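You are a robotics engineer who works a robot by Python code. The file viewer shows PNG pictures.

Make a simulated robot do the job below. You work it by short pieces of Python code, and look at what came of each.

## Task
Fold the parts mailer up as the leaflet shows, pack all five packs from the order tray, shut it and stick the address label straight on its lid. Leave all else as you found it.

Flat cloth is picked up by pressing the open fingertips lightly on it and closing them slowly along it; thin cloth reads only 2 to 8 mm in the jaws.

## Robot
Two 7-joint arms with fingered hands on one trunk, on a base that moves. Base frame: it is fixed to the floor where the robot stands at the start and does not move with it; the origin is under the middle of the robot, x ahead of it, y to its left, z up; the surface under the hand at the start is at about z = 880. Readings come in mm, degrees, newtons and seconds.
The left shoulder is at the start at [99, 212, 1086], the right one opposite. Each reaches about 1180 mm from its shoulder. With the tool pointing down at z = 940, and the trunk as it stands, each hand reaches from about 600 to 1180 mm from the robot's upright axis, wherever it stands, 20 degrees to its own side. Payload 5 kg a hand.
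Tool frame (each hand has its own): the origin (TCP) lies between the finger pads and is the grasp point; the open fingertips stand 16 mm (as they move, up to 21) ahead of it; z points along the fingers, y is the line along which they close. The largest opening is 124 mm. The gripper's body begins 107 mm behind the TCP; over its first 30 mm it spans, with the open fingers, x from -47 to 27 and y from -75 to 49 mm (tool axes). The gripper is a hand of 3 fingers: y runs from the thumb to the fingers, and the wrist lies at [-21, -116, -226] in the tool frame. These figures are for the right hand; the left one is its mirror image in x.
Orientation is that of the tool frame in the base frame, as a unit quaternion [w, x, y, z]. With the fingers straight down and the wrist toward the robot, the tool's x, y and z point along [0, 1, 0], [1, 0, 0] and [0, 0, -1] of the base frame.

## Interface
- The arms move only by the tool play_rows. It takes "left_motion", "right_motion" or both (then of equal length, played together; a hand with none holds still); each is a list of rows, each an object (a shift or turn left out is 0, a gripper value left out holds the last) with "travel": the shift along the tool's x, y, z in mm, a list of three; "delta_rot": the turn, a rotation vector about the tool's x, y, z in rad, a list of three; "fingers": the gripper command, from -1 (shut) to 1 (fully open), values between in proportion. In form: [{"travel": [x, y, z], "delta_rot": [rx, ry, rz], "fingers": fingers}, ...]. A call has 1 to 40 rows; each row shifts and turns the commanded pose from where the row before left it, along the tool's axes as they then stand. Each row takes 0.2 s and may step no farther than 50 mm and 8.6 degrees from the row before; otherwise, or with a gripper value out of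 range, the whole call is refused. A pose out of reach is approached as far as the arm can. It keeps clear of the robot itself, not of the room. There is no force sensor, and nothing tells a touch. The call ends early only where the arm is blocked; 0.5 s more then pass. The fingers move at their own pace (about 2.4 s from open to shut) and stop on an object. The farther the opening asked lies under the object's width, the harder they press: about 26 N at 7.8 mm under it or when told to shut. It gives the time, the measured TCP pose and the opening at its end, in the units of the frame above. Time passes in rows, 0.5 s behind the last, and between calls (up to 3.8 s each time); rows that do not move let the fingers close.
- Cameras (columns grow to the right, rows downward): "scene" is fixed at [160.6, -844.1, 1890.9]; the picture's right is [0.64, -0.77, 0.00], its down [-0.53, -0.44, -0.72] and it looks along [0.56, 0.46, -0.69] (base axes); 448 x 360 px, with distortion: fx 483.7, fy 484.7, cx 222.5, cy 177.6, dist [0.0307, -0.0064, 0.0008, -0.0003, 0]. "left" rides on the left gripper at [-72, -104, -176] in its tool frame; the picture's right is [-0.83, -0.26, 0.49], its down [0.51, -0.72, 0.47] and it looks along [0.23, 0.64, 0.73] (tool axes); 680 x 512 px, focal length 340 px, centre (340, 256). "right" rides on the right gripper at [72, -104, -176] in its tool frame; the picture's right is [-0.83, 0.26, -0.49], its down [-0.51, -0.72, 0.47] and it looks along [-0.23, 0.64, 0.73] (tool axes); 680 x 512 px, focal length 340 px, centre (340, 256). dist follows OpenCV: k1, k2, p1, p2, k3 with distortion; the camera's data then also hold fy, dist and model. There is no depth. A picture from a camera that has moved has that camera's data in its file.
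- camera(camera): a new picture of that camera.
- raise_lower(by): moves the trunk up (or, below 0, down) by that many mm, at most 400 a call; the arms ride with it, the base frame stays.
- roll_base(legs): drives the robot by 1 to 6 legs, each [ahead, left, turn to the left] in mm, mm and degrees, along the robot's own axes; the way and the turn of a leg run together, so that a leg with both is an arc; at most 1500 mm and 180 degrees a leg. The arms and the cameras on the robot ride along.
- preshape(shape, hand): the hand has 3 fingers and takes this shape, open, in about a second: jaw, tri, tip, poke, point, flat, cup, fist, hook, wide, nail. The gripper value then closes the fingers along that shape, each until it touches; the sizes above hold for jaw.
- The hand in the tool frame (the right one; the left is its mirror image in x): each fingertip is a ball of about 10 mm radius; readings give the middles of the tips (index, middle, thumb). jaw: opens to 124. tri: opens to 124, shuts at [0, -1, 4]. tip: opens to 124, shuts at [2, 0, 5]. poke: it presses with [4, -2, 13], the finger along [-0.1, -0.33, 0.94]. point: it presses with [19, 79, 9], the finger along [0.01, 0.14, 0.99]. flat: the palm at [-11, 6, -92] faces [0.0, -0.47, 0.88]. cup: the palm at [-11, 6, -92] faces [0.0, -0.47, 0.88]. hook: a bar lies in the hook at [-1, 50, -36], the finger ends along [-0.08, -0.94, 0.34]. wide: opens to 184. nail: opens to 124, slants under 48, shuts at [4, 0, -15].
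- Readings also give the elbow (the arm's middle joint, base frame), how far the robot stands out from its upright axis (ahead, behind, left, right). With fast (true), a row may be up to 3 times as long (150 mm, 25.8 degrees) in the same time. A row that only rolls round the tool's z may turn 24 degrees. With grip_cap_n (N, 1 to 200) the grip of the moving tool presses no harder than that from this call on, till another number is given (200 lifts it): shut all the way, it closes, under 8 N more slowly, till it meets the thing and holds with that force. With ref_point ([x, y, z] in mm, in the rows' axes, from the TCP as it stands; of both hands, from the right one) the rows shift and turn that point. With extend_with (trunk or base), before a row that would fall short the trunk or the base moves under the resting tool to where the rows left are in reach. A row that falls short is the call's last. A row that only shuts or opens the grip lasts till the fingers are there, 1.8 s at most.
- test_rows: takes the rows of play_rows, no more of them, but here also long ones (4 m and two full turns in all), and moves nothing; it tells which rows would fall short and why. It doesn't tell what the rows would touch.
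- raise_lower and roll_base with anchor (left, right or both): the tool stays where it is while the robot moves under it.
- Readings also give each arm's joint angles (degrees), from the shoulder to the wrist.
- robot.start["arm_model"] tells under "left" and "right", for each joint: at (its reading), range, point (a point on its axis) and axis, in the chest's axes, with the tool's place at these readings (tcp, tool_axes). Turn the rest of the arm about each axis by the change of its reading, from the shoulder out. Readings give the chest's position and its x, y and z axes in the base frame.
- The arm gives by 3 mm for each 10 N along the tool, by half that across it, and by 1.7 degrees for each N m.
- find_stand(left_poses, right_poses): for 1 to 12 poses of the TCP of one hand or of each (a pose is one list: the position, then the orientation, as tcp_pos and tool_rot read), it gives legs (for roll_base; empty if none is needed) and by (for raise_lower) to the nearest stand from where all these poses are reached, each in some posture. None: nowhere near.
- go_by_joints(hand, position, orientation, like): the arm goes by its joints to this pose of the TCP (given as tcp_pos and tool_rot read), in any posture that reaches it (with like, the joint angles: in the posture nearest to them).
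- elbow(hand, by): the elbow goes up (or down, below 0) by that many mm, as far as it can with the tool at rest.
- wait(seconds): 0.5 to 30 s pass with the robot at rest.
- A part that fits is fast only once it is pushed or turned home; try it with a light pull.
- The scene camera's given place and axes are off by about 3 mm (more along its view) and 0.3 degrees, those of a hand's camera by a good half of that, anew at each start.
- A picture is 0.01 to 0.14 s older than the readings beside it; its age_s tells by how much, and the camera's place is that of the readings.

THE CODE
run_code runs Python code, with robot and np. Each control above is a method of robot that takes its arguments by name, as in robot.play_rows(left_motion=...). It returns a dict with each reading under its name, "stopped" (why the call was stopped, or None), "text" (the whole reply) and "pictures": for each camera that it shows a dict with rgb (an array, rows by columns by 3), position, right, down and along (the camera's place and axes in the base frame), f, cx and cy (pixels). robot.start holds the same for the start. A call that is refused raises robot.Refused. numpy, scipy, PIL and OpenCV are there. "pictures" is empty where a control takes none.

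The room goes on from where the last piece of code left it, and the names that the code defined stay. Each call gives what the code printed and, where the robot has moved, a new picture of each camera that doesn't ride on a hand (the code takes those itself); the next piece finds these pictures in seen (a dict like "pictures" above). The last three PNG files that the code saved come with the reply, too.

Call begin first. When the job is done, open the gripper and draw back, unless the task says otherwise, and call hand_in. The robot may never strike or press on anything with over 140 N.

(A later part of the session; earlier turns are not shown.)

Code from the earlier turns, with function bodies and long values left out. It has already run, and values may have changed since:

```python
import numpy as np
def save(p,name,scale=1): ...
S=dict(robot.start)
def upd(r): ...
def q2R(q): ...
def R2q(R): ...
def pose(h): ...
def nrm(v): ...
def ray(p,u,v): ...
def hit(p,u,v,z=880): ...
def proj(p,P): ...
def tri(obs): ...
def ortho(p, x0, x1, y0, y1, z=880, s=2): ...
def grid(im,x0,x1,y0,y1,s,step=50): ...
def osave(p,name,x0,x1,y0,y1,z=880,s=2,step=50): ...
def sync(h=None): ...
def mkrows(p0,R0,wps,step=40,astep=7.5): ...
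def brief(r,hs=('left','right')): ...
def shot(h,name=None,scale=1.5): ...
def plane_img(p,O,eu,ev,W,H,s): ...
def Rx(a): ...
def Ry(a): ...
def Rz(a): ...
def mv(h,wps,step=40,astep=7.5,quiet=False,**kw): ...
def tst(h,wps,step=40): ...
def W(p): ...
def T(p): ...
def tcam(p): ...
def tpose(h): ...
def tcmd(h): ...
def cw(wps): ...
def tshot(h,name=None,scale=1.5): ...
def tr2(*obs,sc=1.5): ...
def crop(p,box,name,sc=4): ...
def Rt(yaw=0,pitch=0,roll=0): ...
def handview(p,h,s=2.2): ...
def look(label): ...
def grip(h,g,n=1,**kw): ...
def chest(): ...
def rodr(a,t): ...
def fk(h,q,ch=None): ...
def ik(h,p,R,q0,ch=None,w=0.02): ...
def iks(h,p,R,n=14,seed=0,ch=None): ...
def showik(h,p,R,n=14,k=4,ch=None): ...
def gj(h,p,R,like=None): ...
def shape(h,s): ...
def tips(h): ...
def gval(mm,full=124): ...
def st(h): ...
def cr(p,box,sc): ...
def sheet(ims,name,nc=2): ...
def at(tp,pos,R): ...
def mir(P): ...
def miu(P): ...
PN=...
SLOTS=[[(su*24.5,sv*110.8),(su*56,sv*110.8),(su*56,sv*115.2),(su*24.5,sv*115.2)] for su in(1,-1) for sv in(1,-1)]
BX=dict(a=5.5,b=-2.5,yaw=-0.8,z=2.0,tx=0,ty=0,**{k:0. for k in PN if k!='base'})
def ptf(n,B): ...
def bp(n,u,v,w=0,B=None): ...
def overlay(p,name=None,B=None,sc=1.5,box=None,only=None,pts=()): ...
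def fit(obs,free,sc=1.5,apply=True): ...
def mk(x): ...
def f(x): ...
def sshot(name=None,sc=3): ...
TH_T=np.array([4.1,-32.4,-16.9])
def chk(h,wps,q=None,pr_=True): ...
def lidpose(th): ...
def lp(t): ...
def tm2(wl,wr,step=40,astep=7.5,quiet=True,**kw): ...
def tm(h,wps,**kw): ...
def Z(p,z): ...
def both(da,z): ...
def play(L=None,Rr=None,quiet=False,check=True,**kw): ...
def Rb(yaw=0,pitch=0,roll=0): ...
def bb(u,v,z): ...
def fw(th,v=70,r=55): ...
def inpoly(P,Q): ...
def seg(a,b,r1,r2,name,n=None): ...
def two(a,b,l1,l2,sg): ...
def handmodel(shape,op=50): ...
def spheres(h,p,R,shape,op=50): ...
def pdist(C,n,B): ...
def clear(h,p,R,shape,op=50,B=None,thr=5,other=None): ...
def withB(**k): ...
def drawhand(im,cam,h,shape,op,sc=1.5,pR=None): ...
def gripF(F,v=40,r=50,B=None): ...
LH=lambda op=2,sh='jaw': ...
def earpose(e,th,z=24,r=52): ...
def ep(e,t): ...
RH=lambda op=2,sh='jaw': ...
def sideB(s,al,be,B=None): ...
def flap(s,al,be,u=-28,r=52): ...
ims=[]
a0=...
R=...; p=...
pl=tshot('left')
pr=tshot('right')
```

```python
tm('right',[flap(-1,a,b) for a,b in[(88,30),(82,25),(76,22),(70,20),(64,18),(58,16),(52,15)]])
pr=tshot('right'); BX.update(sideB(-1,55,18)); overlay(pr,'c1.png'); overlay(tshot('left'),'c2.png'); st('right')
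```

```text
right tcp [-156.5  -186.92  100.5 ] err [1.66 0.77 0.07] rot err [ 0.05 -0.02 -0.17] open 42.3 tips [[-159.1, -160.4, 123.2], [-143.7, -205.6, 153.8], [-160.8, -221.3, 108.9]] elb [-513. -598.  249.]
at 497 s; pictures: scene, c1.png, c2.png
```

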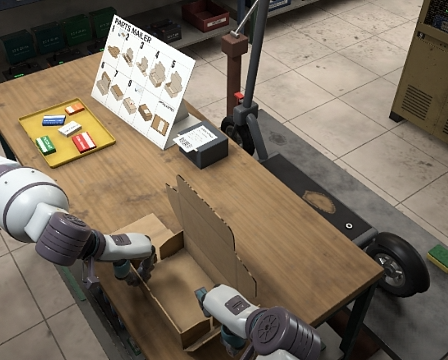

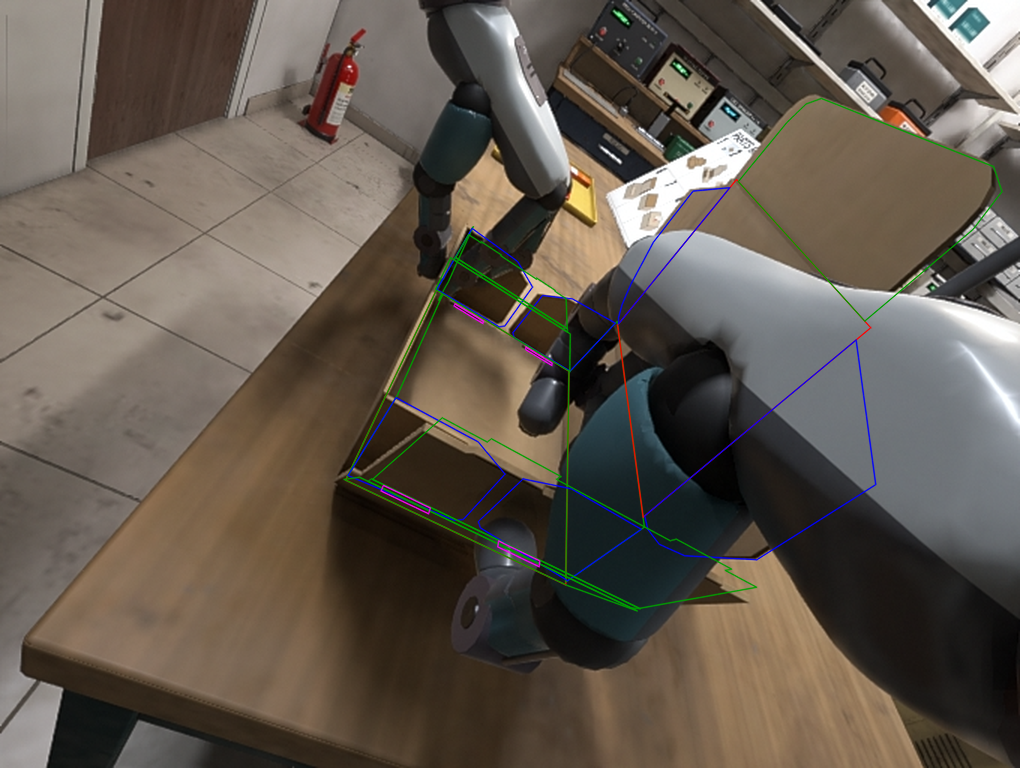

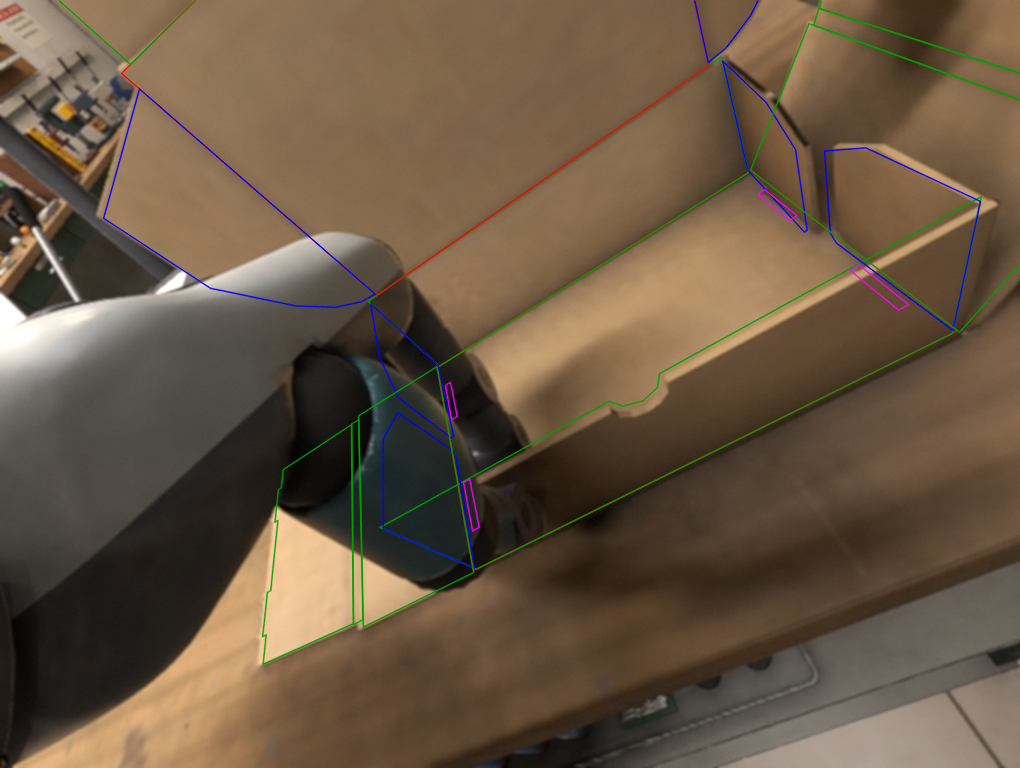

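```python
p,R=tcmd('right')
tm('right',[(p+[0,-14,-2],R),(p+[0,-35,55],R),(p+[0,-100,70],R)],step=15)
shape('right','jaw'); grip('right',gval(70),3); print(S['right_fingertips'],S['right_opening'])
pr=tshot('right'); BX.update(sideB(-1,51,18)); overlay(pr,'c1.png')
def roll(s,al,be,zt,r=52,u=-15,wo=13,wi=12.5,pitch=None):
    """fingers on inner panel's outer face, thumb on the outer wall at height zt"""
    k='L' if s>0 else 'R'; B=sideB(s,al,be)
    Fp=bp('i'+k,u,s*(200+r),-wi,B); Tp=bp('o'+k,u,s*(119+zt),-wo,B)
    d=Fp-Tp; L=np.linalg.norm(d); dv=Rz(-B['yaw'])@d
    pt=np.degrees(np.arctan2(dv[2],-s*dv[1])); R=Rb(-s*90,pt)
    return at([0,0,3.5],(Fp+Tp)/2,R),R,L-21,pt,B
for be,zt in[(45,52),(60,52),(75,52),(90,50),(105,48),(120,46),(135,44),(150,40),(165,35),(180,30)]:
    p,R,op,pt,B=roll(-1,90,be,zt); print(be,np.round(p),'op %.0f pitch %.0f'%(op,pt),clear('right',p,R,'jaw',op,B=B,other=LH()))
```

```text
[[7.6, 43.9, 5.0], [-14.8, 43.5, 4.9], [-0.5, -45.7, 3.9]] 70.1
45 [-150. -136.   92.] op 65 pitch 60 tT-oR:1 iT-iR:-1 mT-iR:-1
60 [-150. -130.   88.] op 64 pitch 50 tT-oR:1 iT-iR:-1 mT-iR:-1
75 [-150. -125.   83.] op 62 pitch 40 tT-oR:1 iT-iR:-1 mT-iR:-1
90 [-150. -122.   75.] op 60 pitch 31 tT-oR:1 iT-iR:-1 mT-iR:-1
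105 [-150. -120.   67.] op 57 pitch 22 tT-oR:1 iT-iR:-1 mT-iR:-1
120 [-150. -120.   59.] op 51 pitch 13 t3-oR:4 tT-oR:1 iT-iR:-1 mT-iR:-1
135 [-150. -123.   51.] op 44 pitch 4 tT-eFR:5 t3-oR:3 tT-oR:1 iT-iR:-1 mT-iR:-1
150 [-150. -126.   44.] op 36 pitch -3 tT-eFR:5 t3-oR:3 tT-oR:1 iT-iR:-1 mT-iR:-1
165 [-150. -132.   36.] op 25 pitch -9 tT-eFR:5 t2-oR:3 t3-oR:2 tT-oR:1 iT-iR:-1 mT-iR:-1
180 [-150. -138.   31.] op 12 pitch -14 iT-eFR:5 tT-eFR:5 mT-eBR:0 t2-oR:2 t3-oR:1 tT-oR:0 t2-sR:5 iT-iR:-1 mT-iR:-1
at 503 s; pictures: scene, c1.png
```

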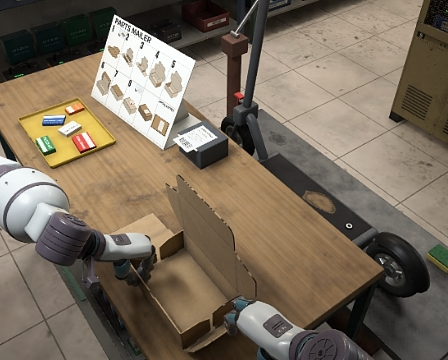

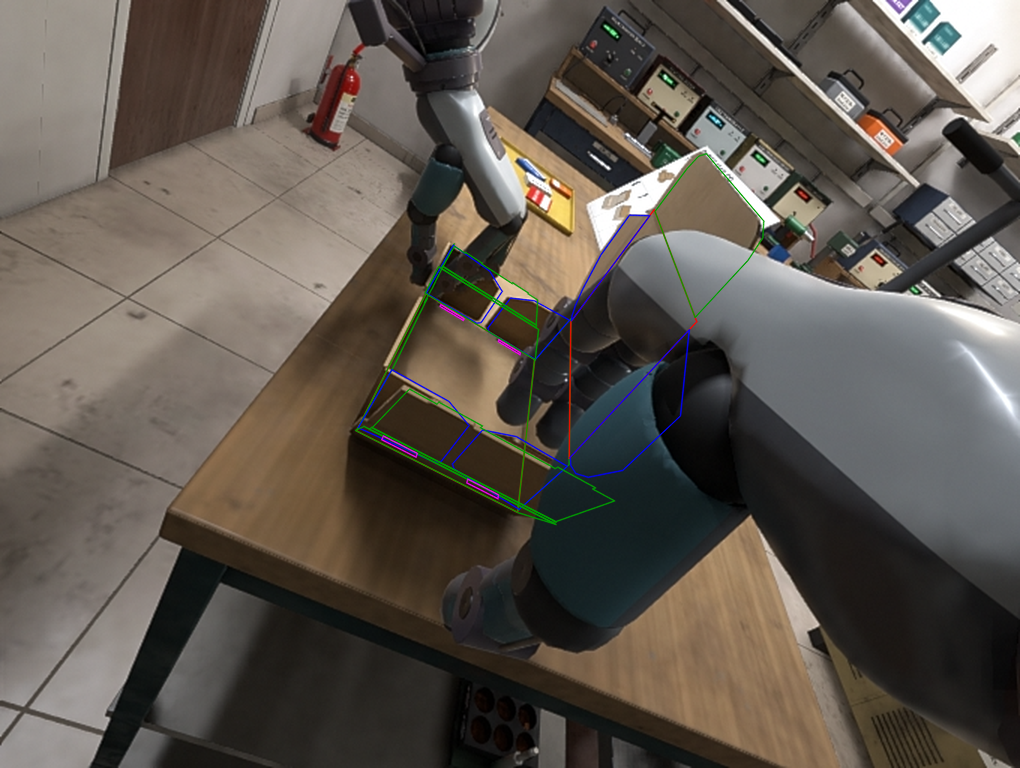

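```python
def fpose(s,al,be,pt,op,r=50,u=-15,wi=12.5):
    k='L' if s>0 else 'R'; B=sideB(s,al,be); R=Rb(-s*90,pt)
    return at([0,op/2+9.5,4.5],bp('i'+k,u,s*(200+r),-wi,B),R),R
def rollop(s,be,op,r=50,**k):
    zs=np.arange(20,68,0.5); res=[roll(s,90,be,z,r=r,**k) for z in zs]
    ok=[i for i in range(len(zs)) if i==0 or res[i][2]<res[i-1][2] or be>120]
    i=min(ok,key=lambda i:abs(res[i][2]-op)); return res[i],zs[i]
grip('right',gval(62),2)
for be in(55,65,75,90):
    (p,R,op,pt,B),zt=rollop(-1,be,61); print(be,zt,op,pt)
p,R=fpose(-1,52,20,50,62)
tm('right',[(p+[0,-50,25],R),(p+[0,-12,-3],R)],step=25); st('right')
w=[fpose(-1,a,b,52,62) for a,b in[(52,20),(58,22),(64,25),(70,28),(76,32),(82,38),(87,45)]]+[rollop(-1,b,61)[0][:2] for b in(55,62)]
tm('right',w,step=10); st('right')
BX.update(sideB(-1,90,62)); overlay(tshot('left'),'c1.png'); overlay(tshot('right'),'c2.png')
```

```text
55 54.0 61.119297866261334 52.474424812406845
65 53.0 61.155682598645924 46.26734541718308
75 51.5 60.855635015785325 40.4149215216109
90 45.5 61.02772380974383 34.06778911383407
right tcp [-148.98 -260.87   80.1 ] err [ 2.19 -1.39  1.55] rot err [-0.21  0.31 -0.09] open 62.2 tips [[-156.8, -231.3, 107.4], [-132.9, -230.9, 108.2], [-149.5, -284.5, 45.5]] elb [-565. -589.  136.]
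right tcp [-148.9  -129.94   87.9 ] err [0.94 0.04 0.05] rot err [0.03 0.05 0.  ] open 62.2 tips [[-157.1, -98.5, 115.5], [-132.2, -99.1, 115.2], [-149.2, -154.6, 54.0]] elb [-541. -539.   94.]
at 509 s; pictures: scene, c1.png, c2.png
```

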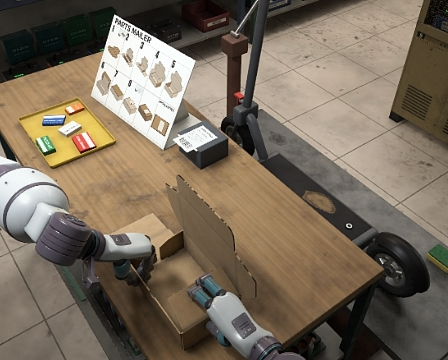

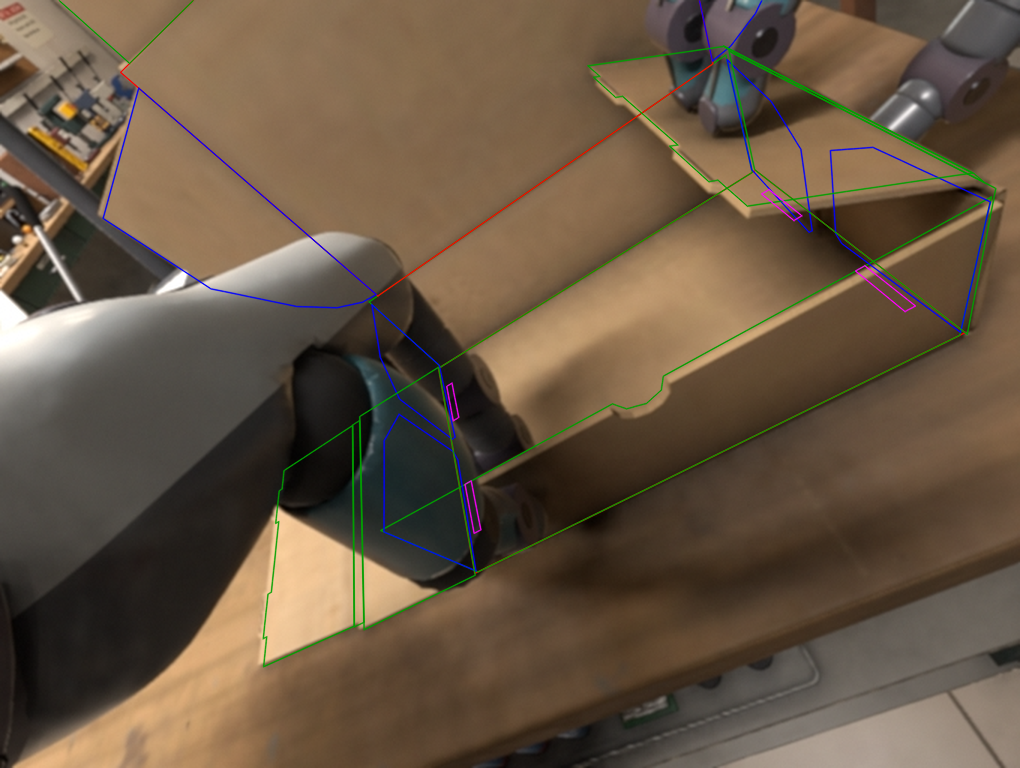

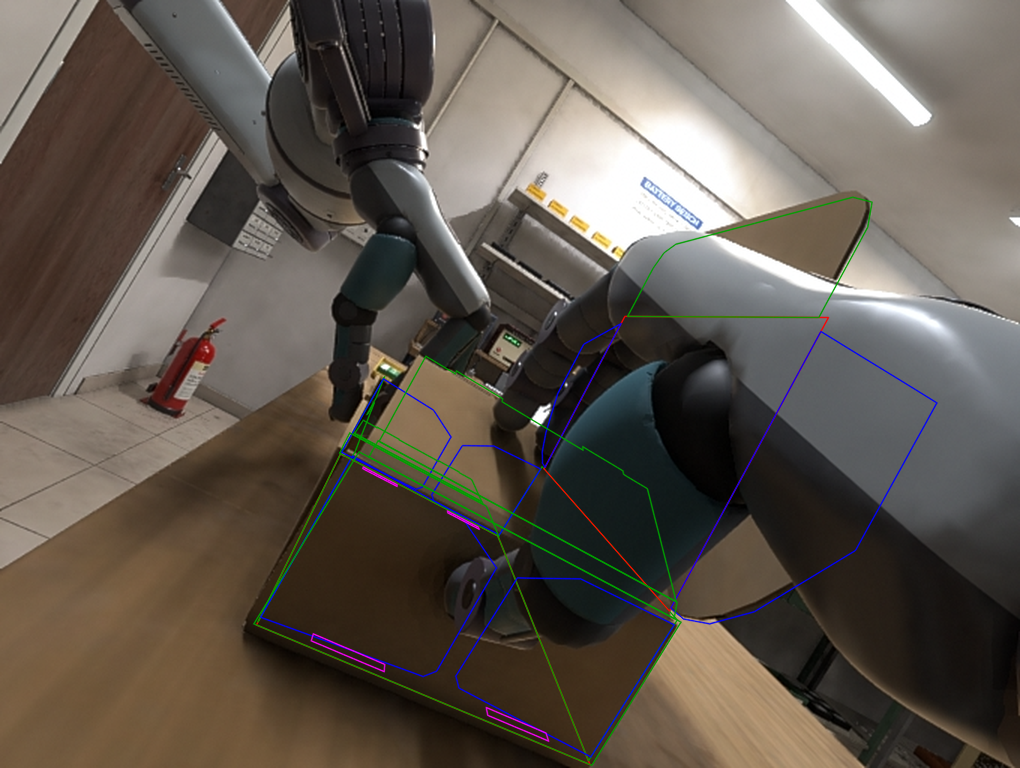

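```python
def rw(s,be,zt,**k):
    p,R,op,pt,B=roll(s,90,be,zt,r=50,**k); return p,R,op
tm('right',[rollop(-1,b,61)[0][:2] for b in(68,75,82,90)],step=10); st('right')
BX.update(sideB(-1,90,90)); overlay(tshot('left'),'c1.png')
for be,zt in[(98,46),(106,46),(113,46),(120,46)]: print(be,rw(-1,be,zt)[2])
def rstep(h,s,be,zt,n=2,**k):
    p,R,op=rw(s,be,zt,**k); tm(h,[(p,R,gval(op+1),n)],step=10); return op
rstep('right',-1,104,46,3); rstep('right',-1,120,46,3); st('right')
BX.update(sideB(-1,90,120)); overlay(tshot('left'),'c2.png')
```

```text
right tcp [-149.92 -122.16   74.6 ] err [-0.15  0.64  1.73] rot err [ 0.    0.2  -0.05] open 62.3 tips [[-158.0, -84.9, 93.8], [-134.1, -85.5, 93.6], [-150.4, -154.3, 47.7]] elb [-518. -548.  130.]
98 58.247589820789784
106 55.42555736531128
113 52.70625882740676
120 49.76702534881572
right tcp [-149.11 -121.67   61.5 ] err [ 0.64 -0.29  1.94] rot err [ 0.09 -0.21 -0.08] open 49.5 tips [[-157.4, -89.0, 64.4], [-133.7, -87.9, 66.7], [-149.1, -155.9, 49.5]] elb [-481. -548.  179.]
at 513 s; pictures: scene, c1.png, c2.png
```

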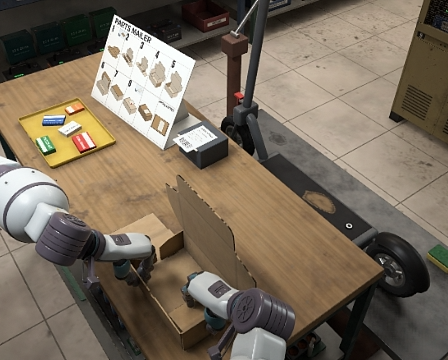

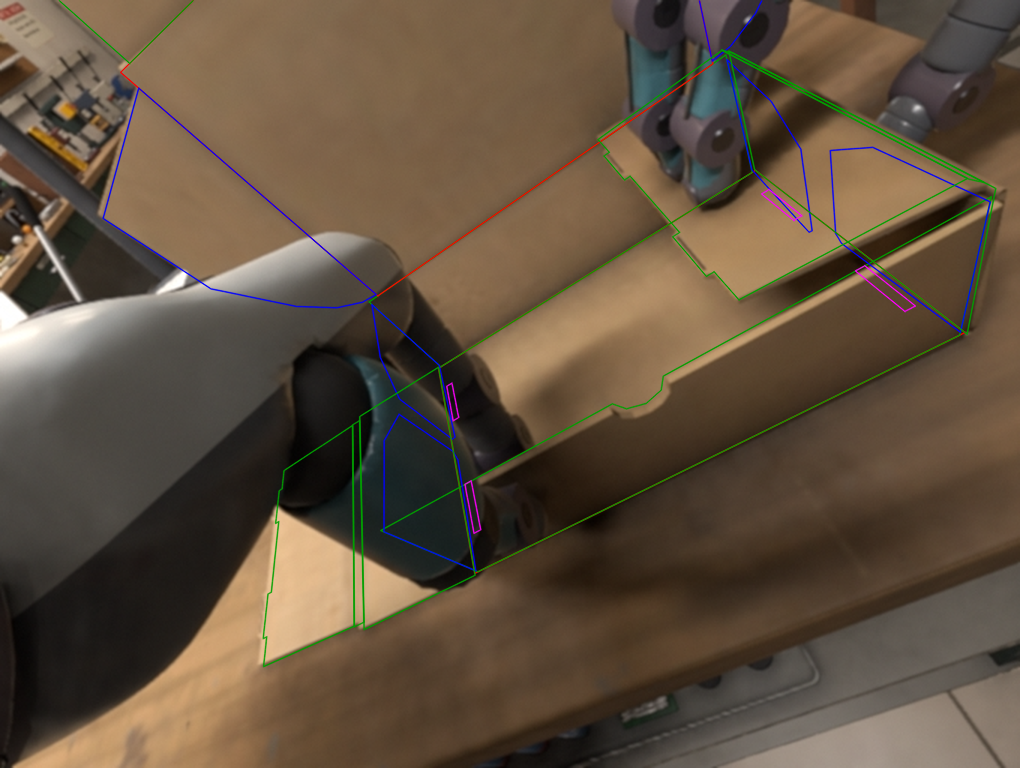

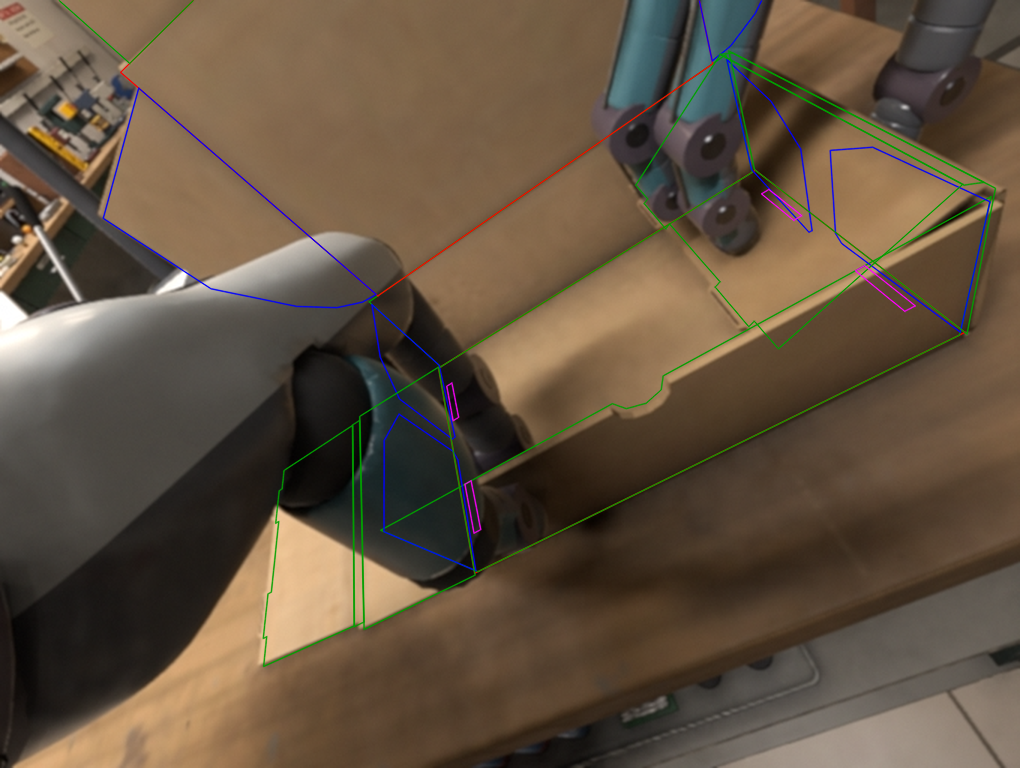

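```python
ims=[]
for be,zt in[(133,44),(145,40),(156,35),(166,31)]:
    op=rstep('right',-1,be,zt,3,wo=12); st('right')
    BX.update(sideB(-1,90,be)); ims.append(overlay(tshot('left'),sc=2.4,box=(400,0,680,240),only=['iR','oR','sR']))
sheet(ims,'c1.png'); overlay(tshot('right'),'c2.png',only=['iR','oR','sR','base'])
```

```text
right tcp [-148.3 -122.5   54.9] err [ 1.46 -0.01  2.01] rot err [ 0.01  0.06 -0.2 ] open 42.7 tips [[-156.2, -92.0, 53.5], [-133.3, -90.3, 53.6], [-148.7, -153.5, 46.5]] elb [-467. -542.  187.]
right tcp [-150.08 -125.8    49.  ] err [-0.3  -0.63  2.84] rot err [ 0.01 -0.06 -0.3 ] open 36.8 tips [[-159.1, -100.4, 46.3], [-134.5, -98.3, 46.5], [-150.5, -154.5, 44.2]] elb [-458. -537.  196.]
right tcp [-149.87 -131.5    43.2 ] err [-0.04 -2.99  3.27] rot err [-0.16 -0.27 -0.06] open 28.0 tips [[-157.8, -114.0, 40.2], [-134.4, -112.0, 40.8], [-150.2, -153.8, 41.5]] elb [-456. -538.  200.]
right tcp [-149.93 -132.96   37.5 ] err [-0.07 -0.86  2.32] rot err [-0.12 -0.16 -0.07] open 24.2 tips [[-157.7, -113.6, 33.5], [-133.9, -113.7, 32.5], [-150.6, -152.5, 35.4]] elb [-454. -532.  200.]
at 518 s; pictures: scene, c1.png, c2.png
```

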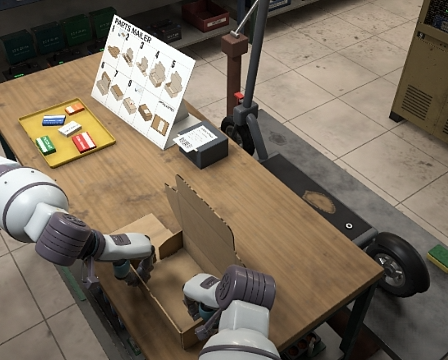

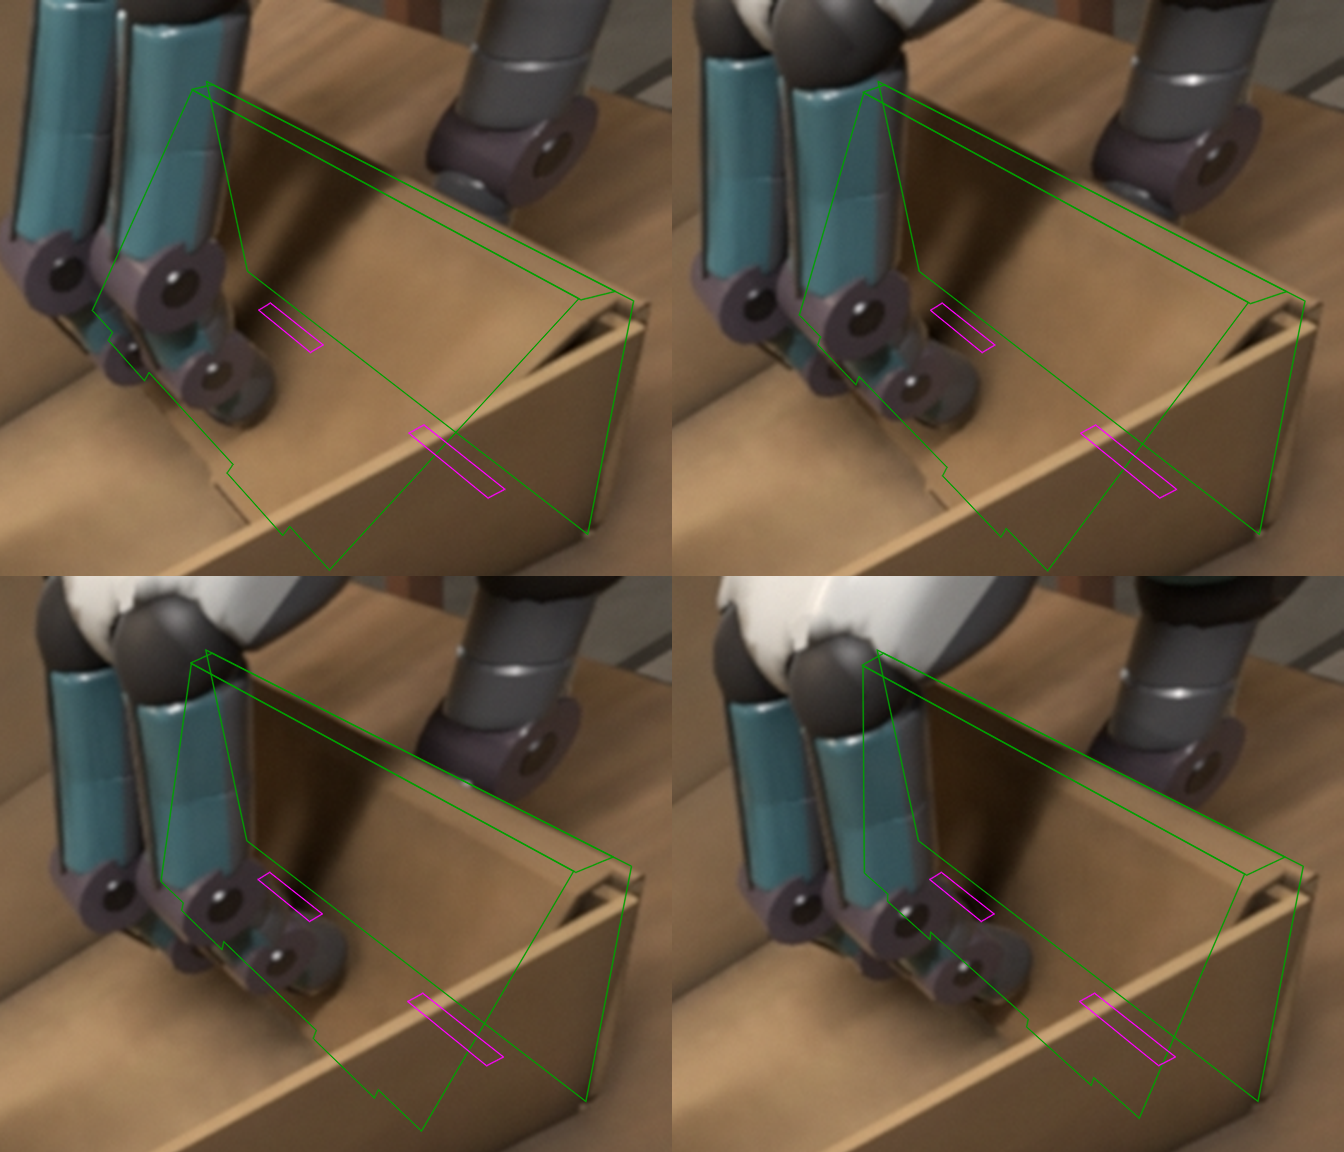

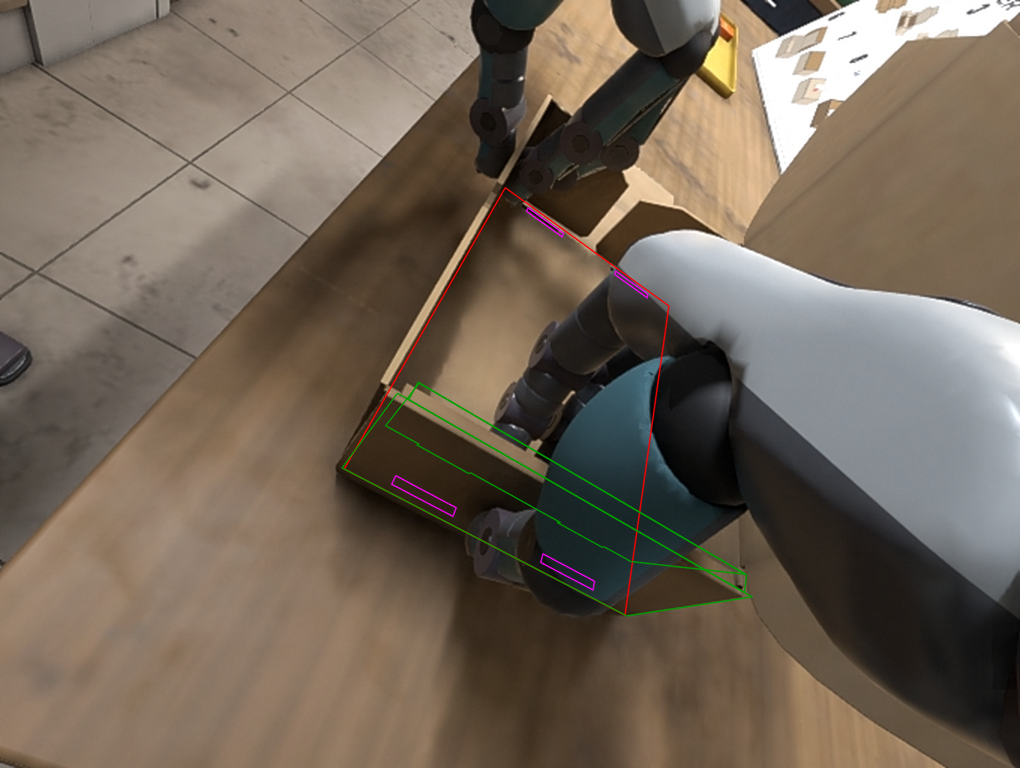

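```python
print(BX)
st('left'); st('right')
```

```text
{'a': -133.63192958603494, 'b': -22.998936105209285, 'yaw': -0.6486694340891201, 'z': 1.5, 'tx': 0, 'ty': 0, 'F': 88.29084483170972, 'B': 89.58333914689173, 'eFL': 92, 'eFR': 92, 'eBL': 92, 'eBR': 96, 'lid': 4.3826519576827065, 'tuck': 0.0, 'wL': 0.0, 'wR': 0.0, 'oL': 0.0, 'sL': 0.0, 'iL': 0.0, 'oR': 90, 'sR': 83.0, 'iR': 83.0}
left tcp [-212.48   45.13   51.9 ] err [-1.31  2.13  3.55] rot err [-0.03 -0.35  0.3 ] open 0.2 tips [[-208.1, 37.3, 47.0], [-206.4, 61.4, 48.0], [-223.9, 44.7, 48.1]] elb [-415.  495.  197.]
right tcp [-149.93 -132.96   37.5 ] err [-0.07 -0.86  2.32] rot err [-0.12 -0.16 -0.07] open 24.2 tips [[-157.7, -113.6, 33.5], [-133.9, -113.7, 32.5], [-150.6, -152.5, 35.4]] elb [-454. -532.  200.]
at 518 s; pictures: none, as the robot has not moved
```

```python
cR=tshot('right','r.png'); cL=tshot('left','l.png'); sshot('s.png')
print(SLOTS); print({k:PN[k] for k in PN})
```

```text
[[(24.5, 110.8), (56, 110.8), (56, 115.2), (24.5, 115.2)], [(24.5, -110.8), (56, -110.8), (56, -115.2), (24.5, -115.2)], [(-24.5, 110.8), (-56, 110.8), (-56, 115.2), (-24.5, 115.2)], [(-24.5, -110.8), (-56, -110.8), (-56, -115.2), (-24.5, -115.2)]]
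{'base': (None, [(-77.0, -119.0), (77.0, -119.0), (77.0, 119.0), (-77.0, 119.0)], None, None), 'F': ('base', [(-77, -117), (-150, -117), (-150, -10), (-143, -7), (-140, 0), (-143, 7), (-150, 10), (-150, 117), (-77, 117)], (-77, 0), (0, 1)), 'B': ('base', [(77, -117), (150.5, -117), (150.5, 117), (77, 117)], (77, 0), (0, -1)), 'eFL': ('F', [(-79, 117), (-79, 185), (-83, 189), (-132, 189), (-145, 165), (-148, 117)], (0, 117), (1, 0)), 'eFR': ('F', [(-79, -117), (-79, -185), (-83, -189), (-132, -189), (-145, -165), (-148, -117)], (0, -117), (-1, 0)), 'eBL': ('B', [(79, 117), (79, 185), (83, 189), (132, 189), (145, 165), (148, 117)], (0, 117), (1, 0)), 'eBR': ('B', [(79, -117), (79, -185), (83, -189), (132, -189), (145, -165), (148, -117)], (0, -117), (-1, 0)), 'lid': ('B', [(150.5, -110), (300, -110), (300, 110), (150.5, 110)], (150.5, 0), (0, -1)), 'tuck': ('lid', [(300, -104.5), (346, -104.5), (360, -99), (366, -85), (366, 85), (360, 99), (346, 104.5), (300, 104.5)], (300, 0), (0, -1)), 'wL': ('lid', [(152, 110), (153, 120), (160, 134), (176, 150), (214, 173), (269, 173), (293, 110)], (0, 110), (1, 0)), 'wR': ('lid', [(152, -110), (153, -120), (160, -134), (176, -150), (214, -173), (269, -173), (293, -110)], (0, -110), (-1, 0)), 'oL': ('base', [(-78, 119), (78, 119), (78, 193), (-78, 193)], (0, 119), (1, 0)), 'sL': ('oL', [(-74, 193), (74, 193), (74, 200), (-74, 200)], (0, 193), (1, 0)), 'iL': ('sL', [(-73.5, 200), (73.5, 200), (71, 270.5), (54, 270.5), (54, 273.5), (26, 273.5), (26, 270.5), (-26, 270.5), (-26, 273.5), (-54, 273.5), (-54, 270.5), (-71, 270.5)], (0, 200), (1, 0)), 'oR': ('base', [(-78, -119), (78, -119), (78, -193), (-78, -193)], (0, -119), (-1, 0)), 'sR': ('oR', [(-74, -193), (74, -193), (74, -200), (-74, -200)], (0, -193), (-1, 0)), 'iR': ('sR', [(-73.5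, -200), (73.5, -200), (71, -270.5), (54, -270.5), (54, -273.5), (26, -273.5), (26, -270.5), (-26, -270.5), (-26, -273.5), (-54, -273.5), (-54, -270.5), (-71, -270.5)], (0, -200), (-1, 0))}
at 518 s; pictures: r.png, l.png, s.png
```

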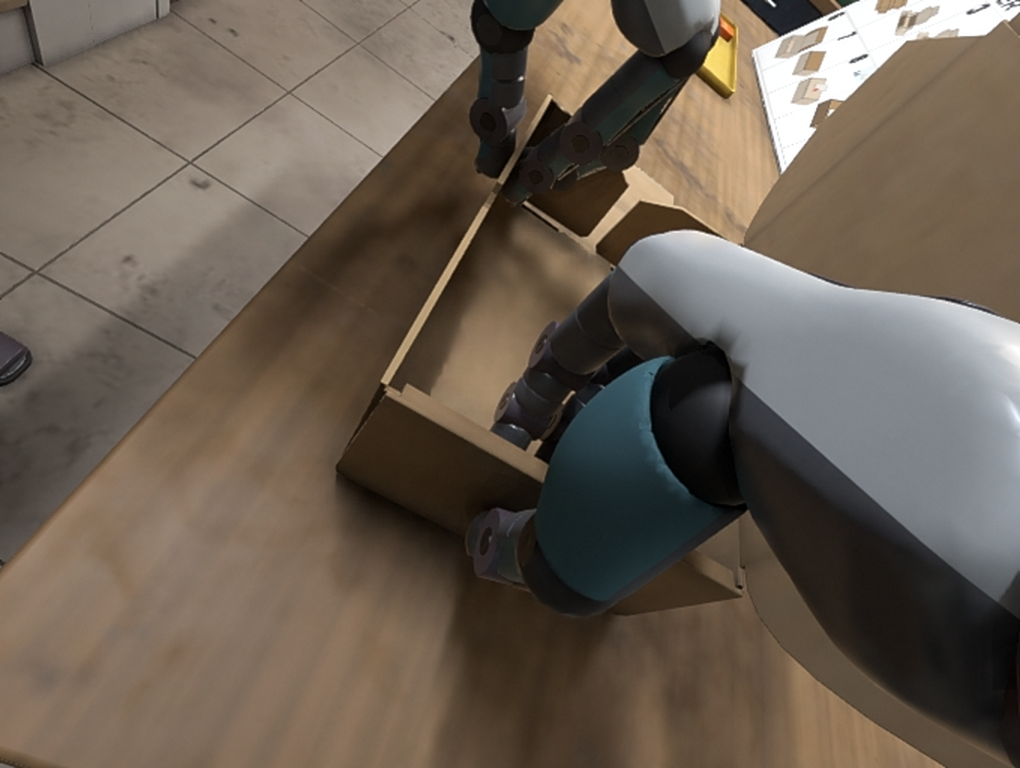

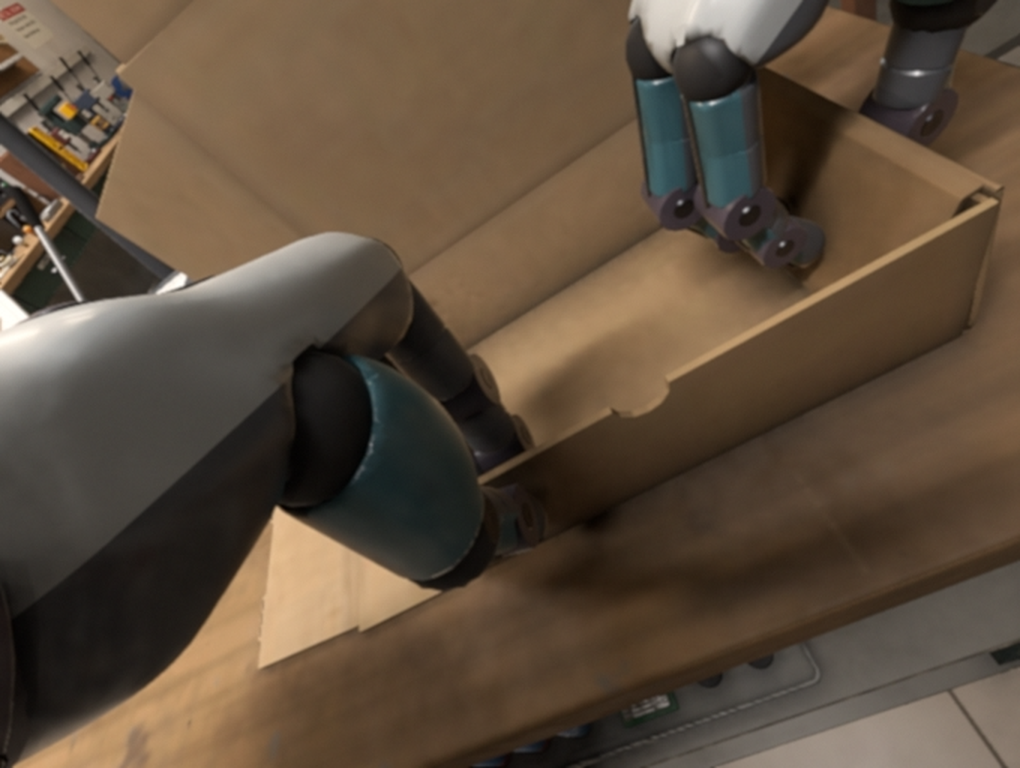

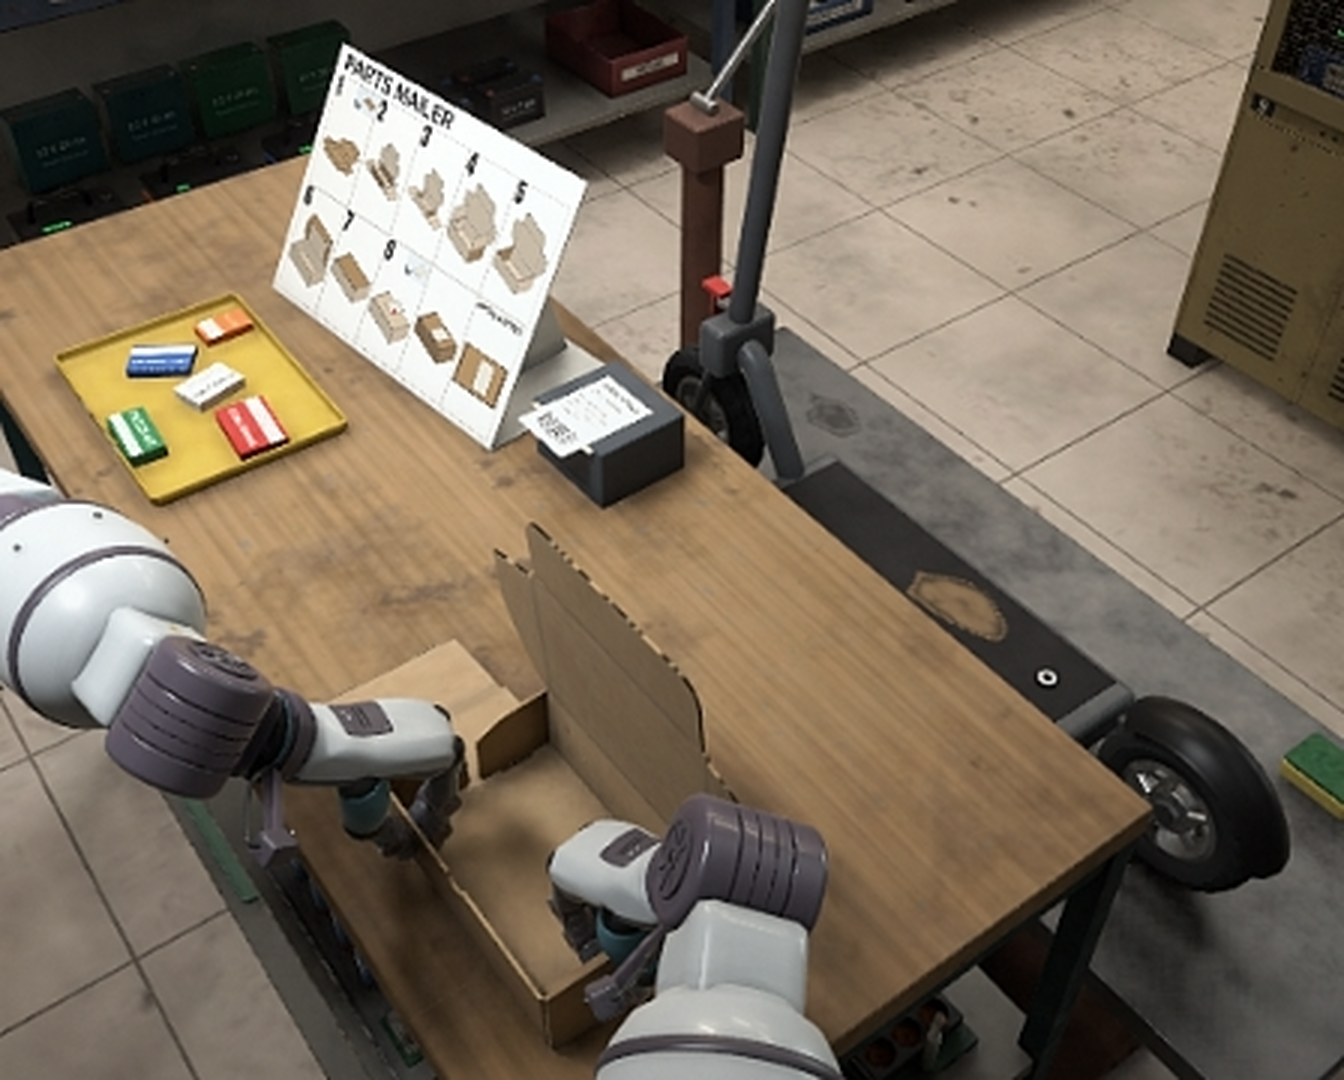

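```python
print(rw(-1,175,29,wo=12)); print(rw(-1,180,28,wo=12))
op=rstep('right',-1,175,29,3,wo=12); st('right')
cL=tshot('left'); crop_=overlay(cL,'l.png',B=sideB(-1,90,175),sc=3,box=(400,0,680,260),only=['iR','oR','sR'])
```

```text
(array([-149.91, -135.59,   32.28]), array([[-1.  ,  0.01, -0.  ],
       [ 0.01,  1.  , -0.09],
       [ 0.  , -0.09, -1.  ]]), np.float64(14.966049200620425))
(array([-149.93, -137.63,   30.97]), array([[-1.  ,  0.01, -0.  ],
       [ 0.01,  0.99, -0.13],
       [ 0.  , -0.13, -0.99]]), np.float64(10.752952618614849))
right tcp [-149.92 -133.47   37.3 ] err [-0.01  2.12  5.02] rot err [ 0.75 -0.35 -0.06] open 21.8 tips [[-157.2, -116.9, 31.3], [-134.1, -114.9, 32.8], [-150.6, -153.0, 36.0]] elb [-450. -530.  206.]
at 519 s; pictures: scene, l.png
```

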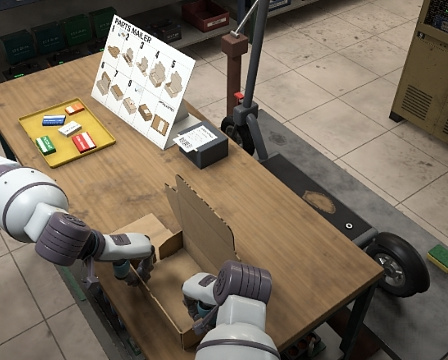

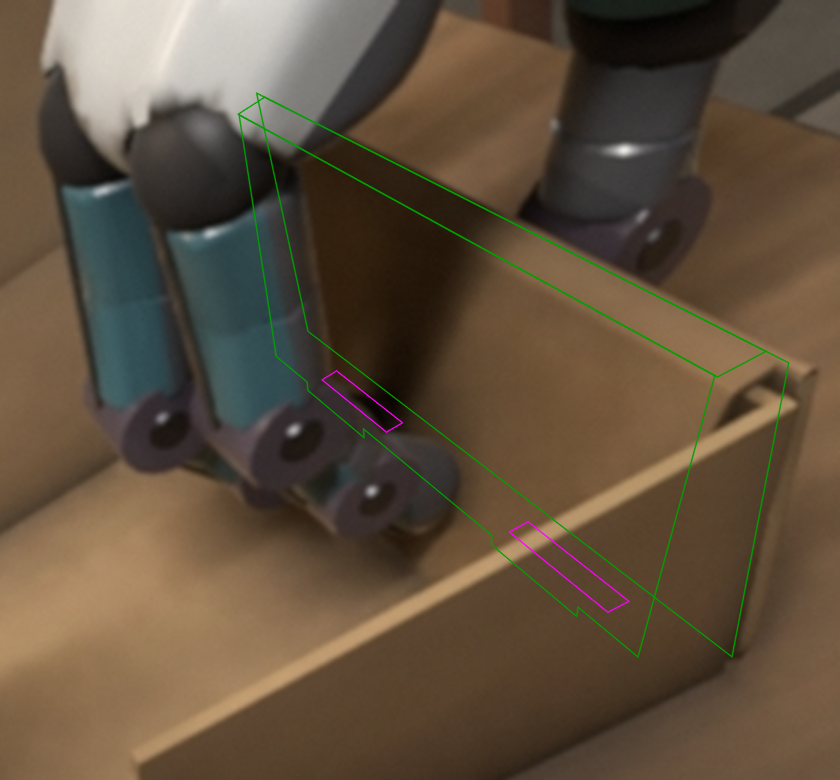

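```python
p,R=tcmd('right')
tm('right',[(p+[0,0,7],R,gval(16),3)],step=10); st('right')
grip('right',gval(16),3); st('right')
cL=tshot('left'); crop_=overlay(cL,'l.png',B=sideB(-1,90,175),sc=3,box=(400,0,680,260),only=['iR','oR','sR'])
```

```text
right tcp [-150.2  -132.71   39.2 ] err [-0.29  2.88 -0.08] rot err [0.59 0.09 0.04] open 21.3 tips [[-157.6, -115.4, 34.2], [-134.1, -114.6, 32.8], [-150.8, -152.3, 38.0]] elb [-450. -529.  207.]
right tcp [-149.98 -132.76   39.3 ] err [-0.07  2.82  0.02] rot err [ 0.49 -0.03  0.04] open 21.1 tips [[-157.4, -115.5, 34.3], [-133.9, -114.6, 32.9], [-150.6, -152.3, 38.1]] elb [-447. -528.  207.]
at 521 s; pictures: scene, l.png
```

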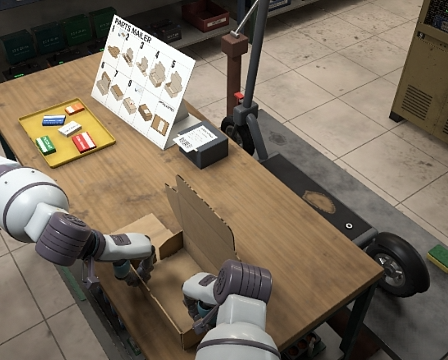

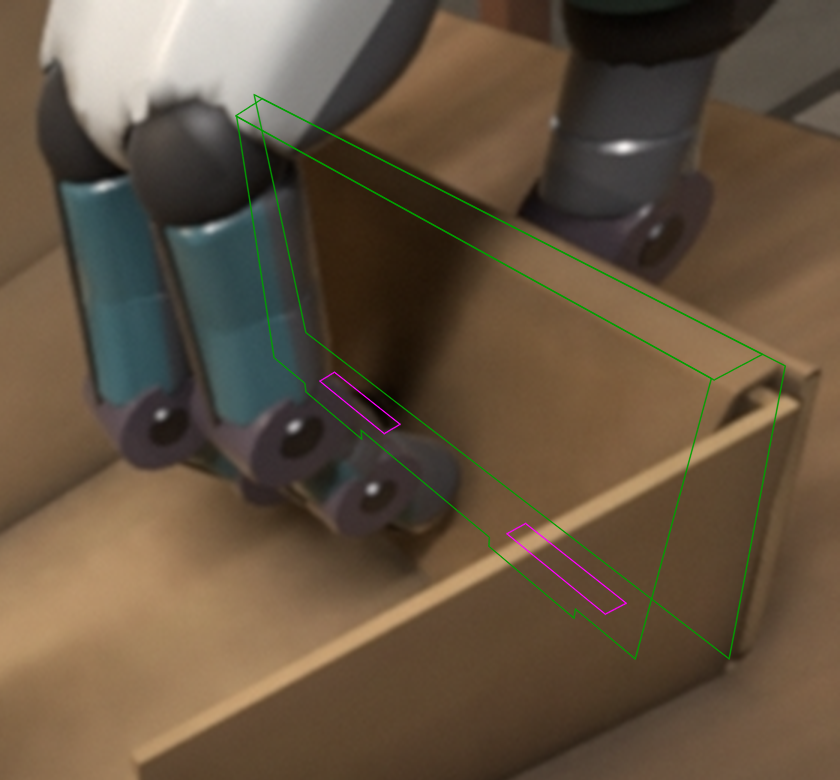

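```python
cR=tshot('right'); overlay(cR,'r.png',B=sideB(-1,90,170),sc=3,box=(190,200,540,440),only=['iR','oR','sR','F'])
overlay(cL,'l.png',B=sideB(-1,90,170),sc=1.5,only=['iR','oR','sR','F','B','base'])
cS=sshot(); overlay(cS,'s.png',B=sideB(-1,90,170),sc=6,box=(110,190,270,360),only=['iR','oR','sR','F','B'])
st('left')
```

```text
left tcp [-212.25   44.57   51.9 ] err [-1.07  1.57  3.55] rot err [-0.12 -0.28  0.29] open 0.2 tips [[-207.9, 36.8, 47.1], [-206.2, 60.8, 48.0], [-223.6, 44.1, 48.1]] elb [-415.  495.  197.]
at 521 s; pictures: r.png, l.png, s.png
```

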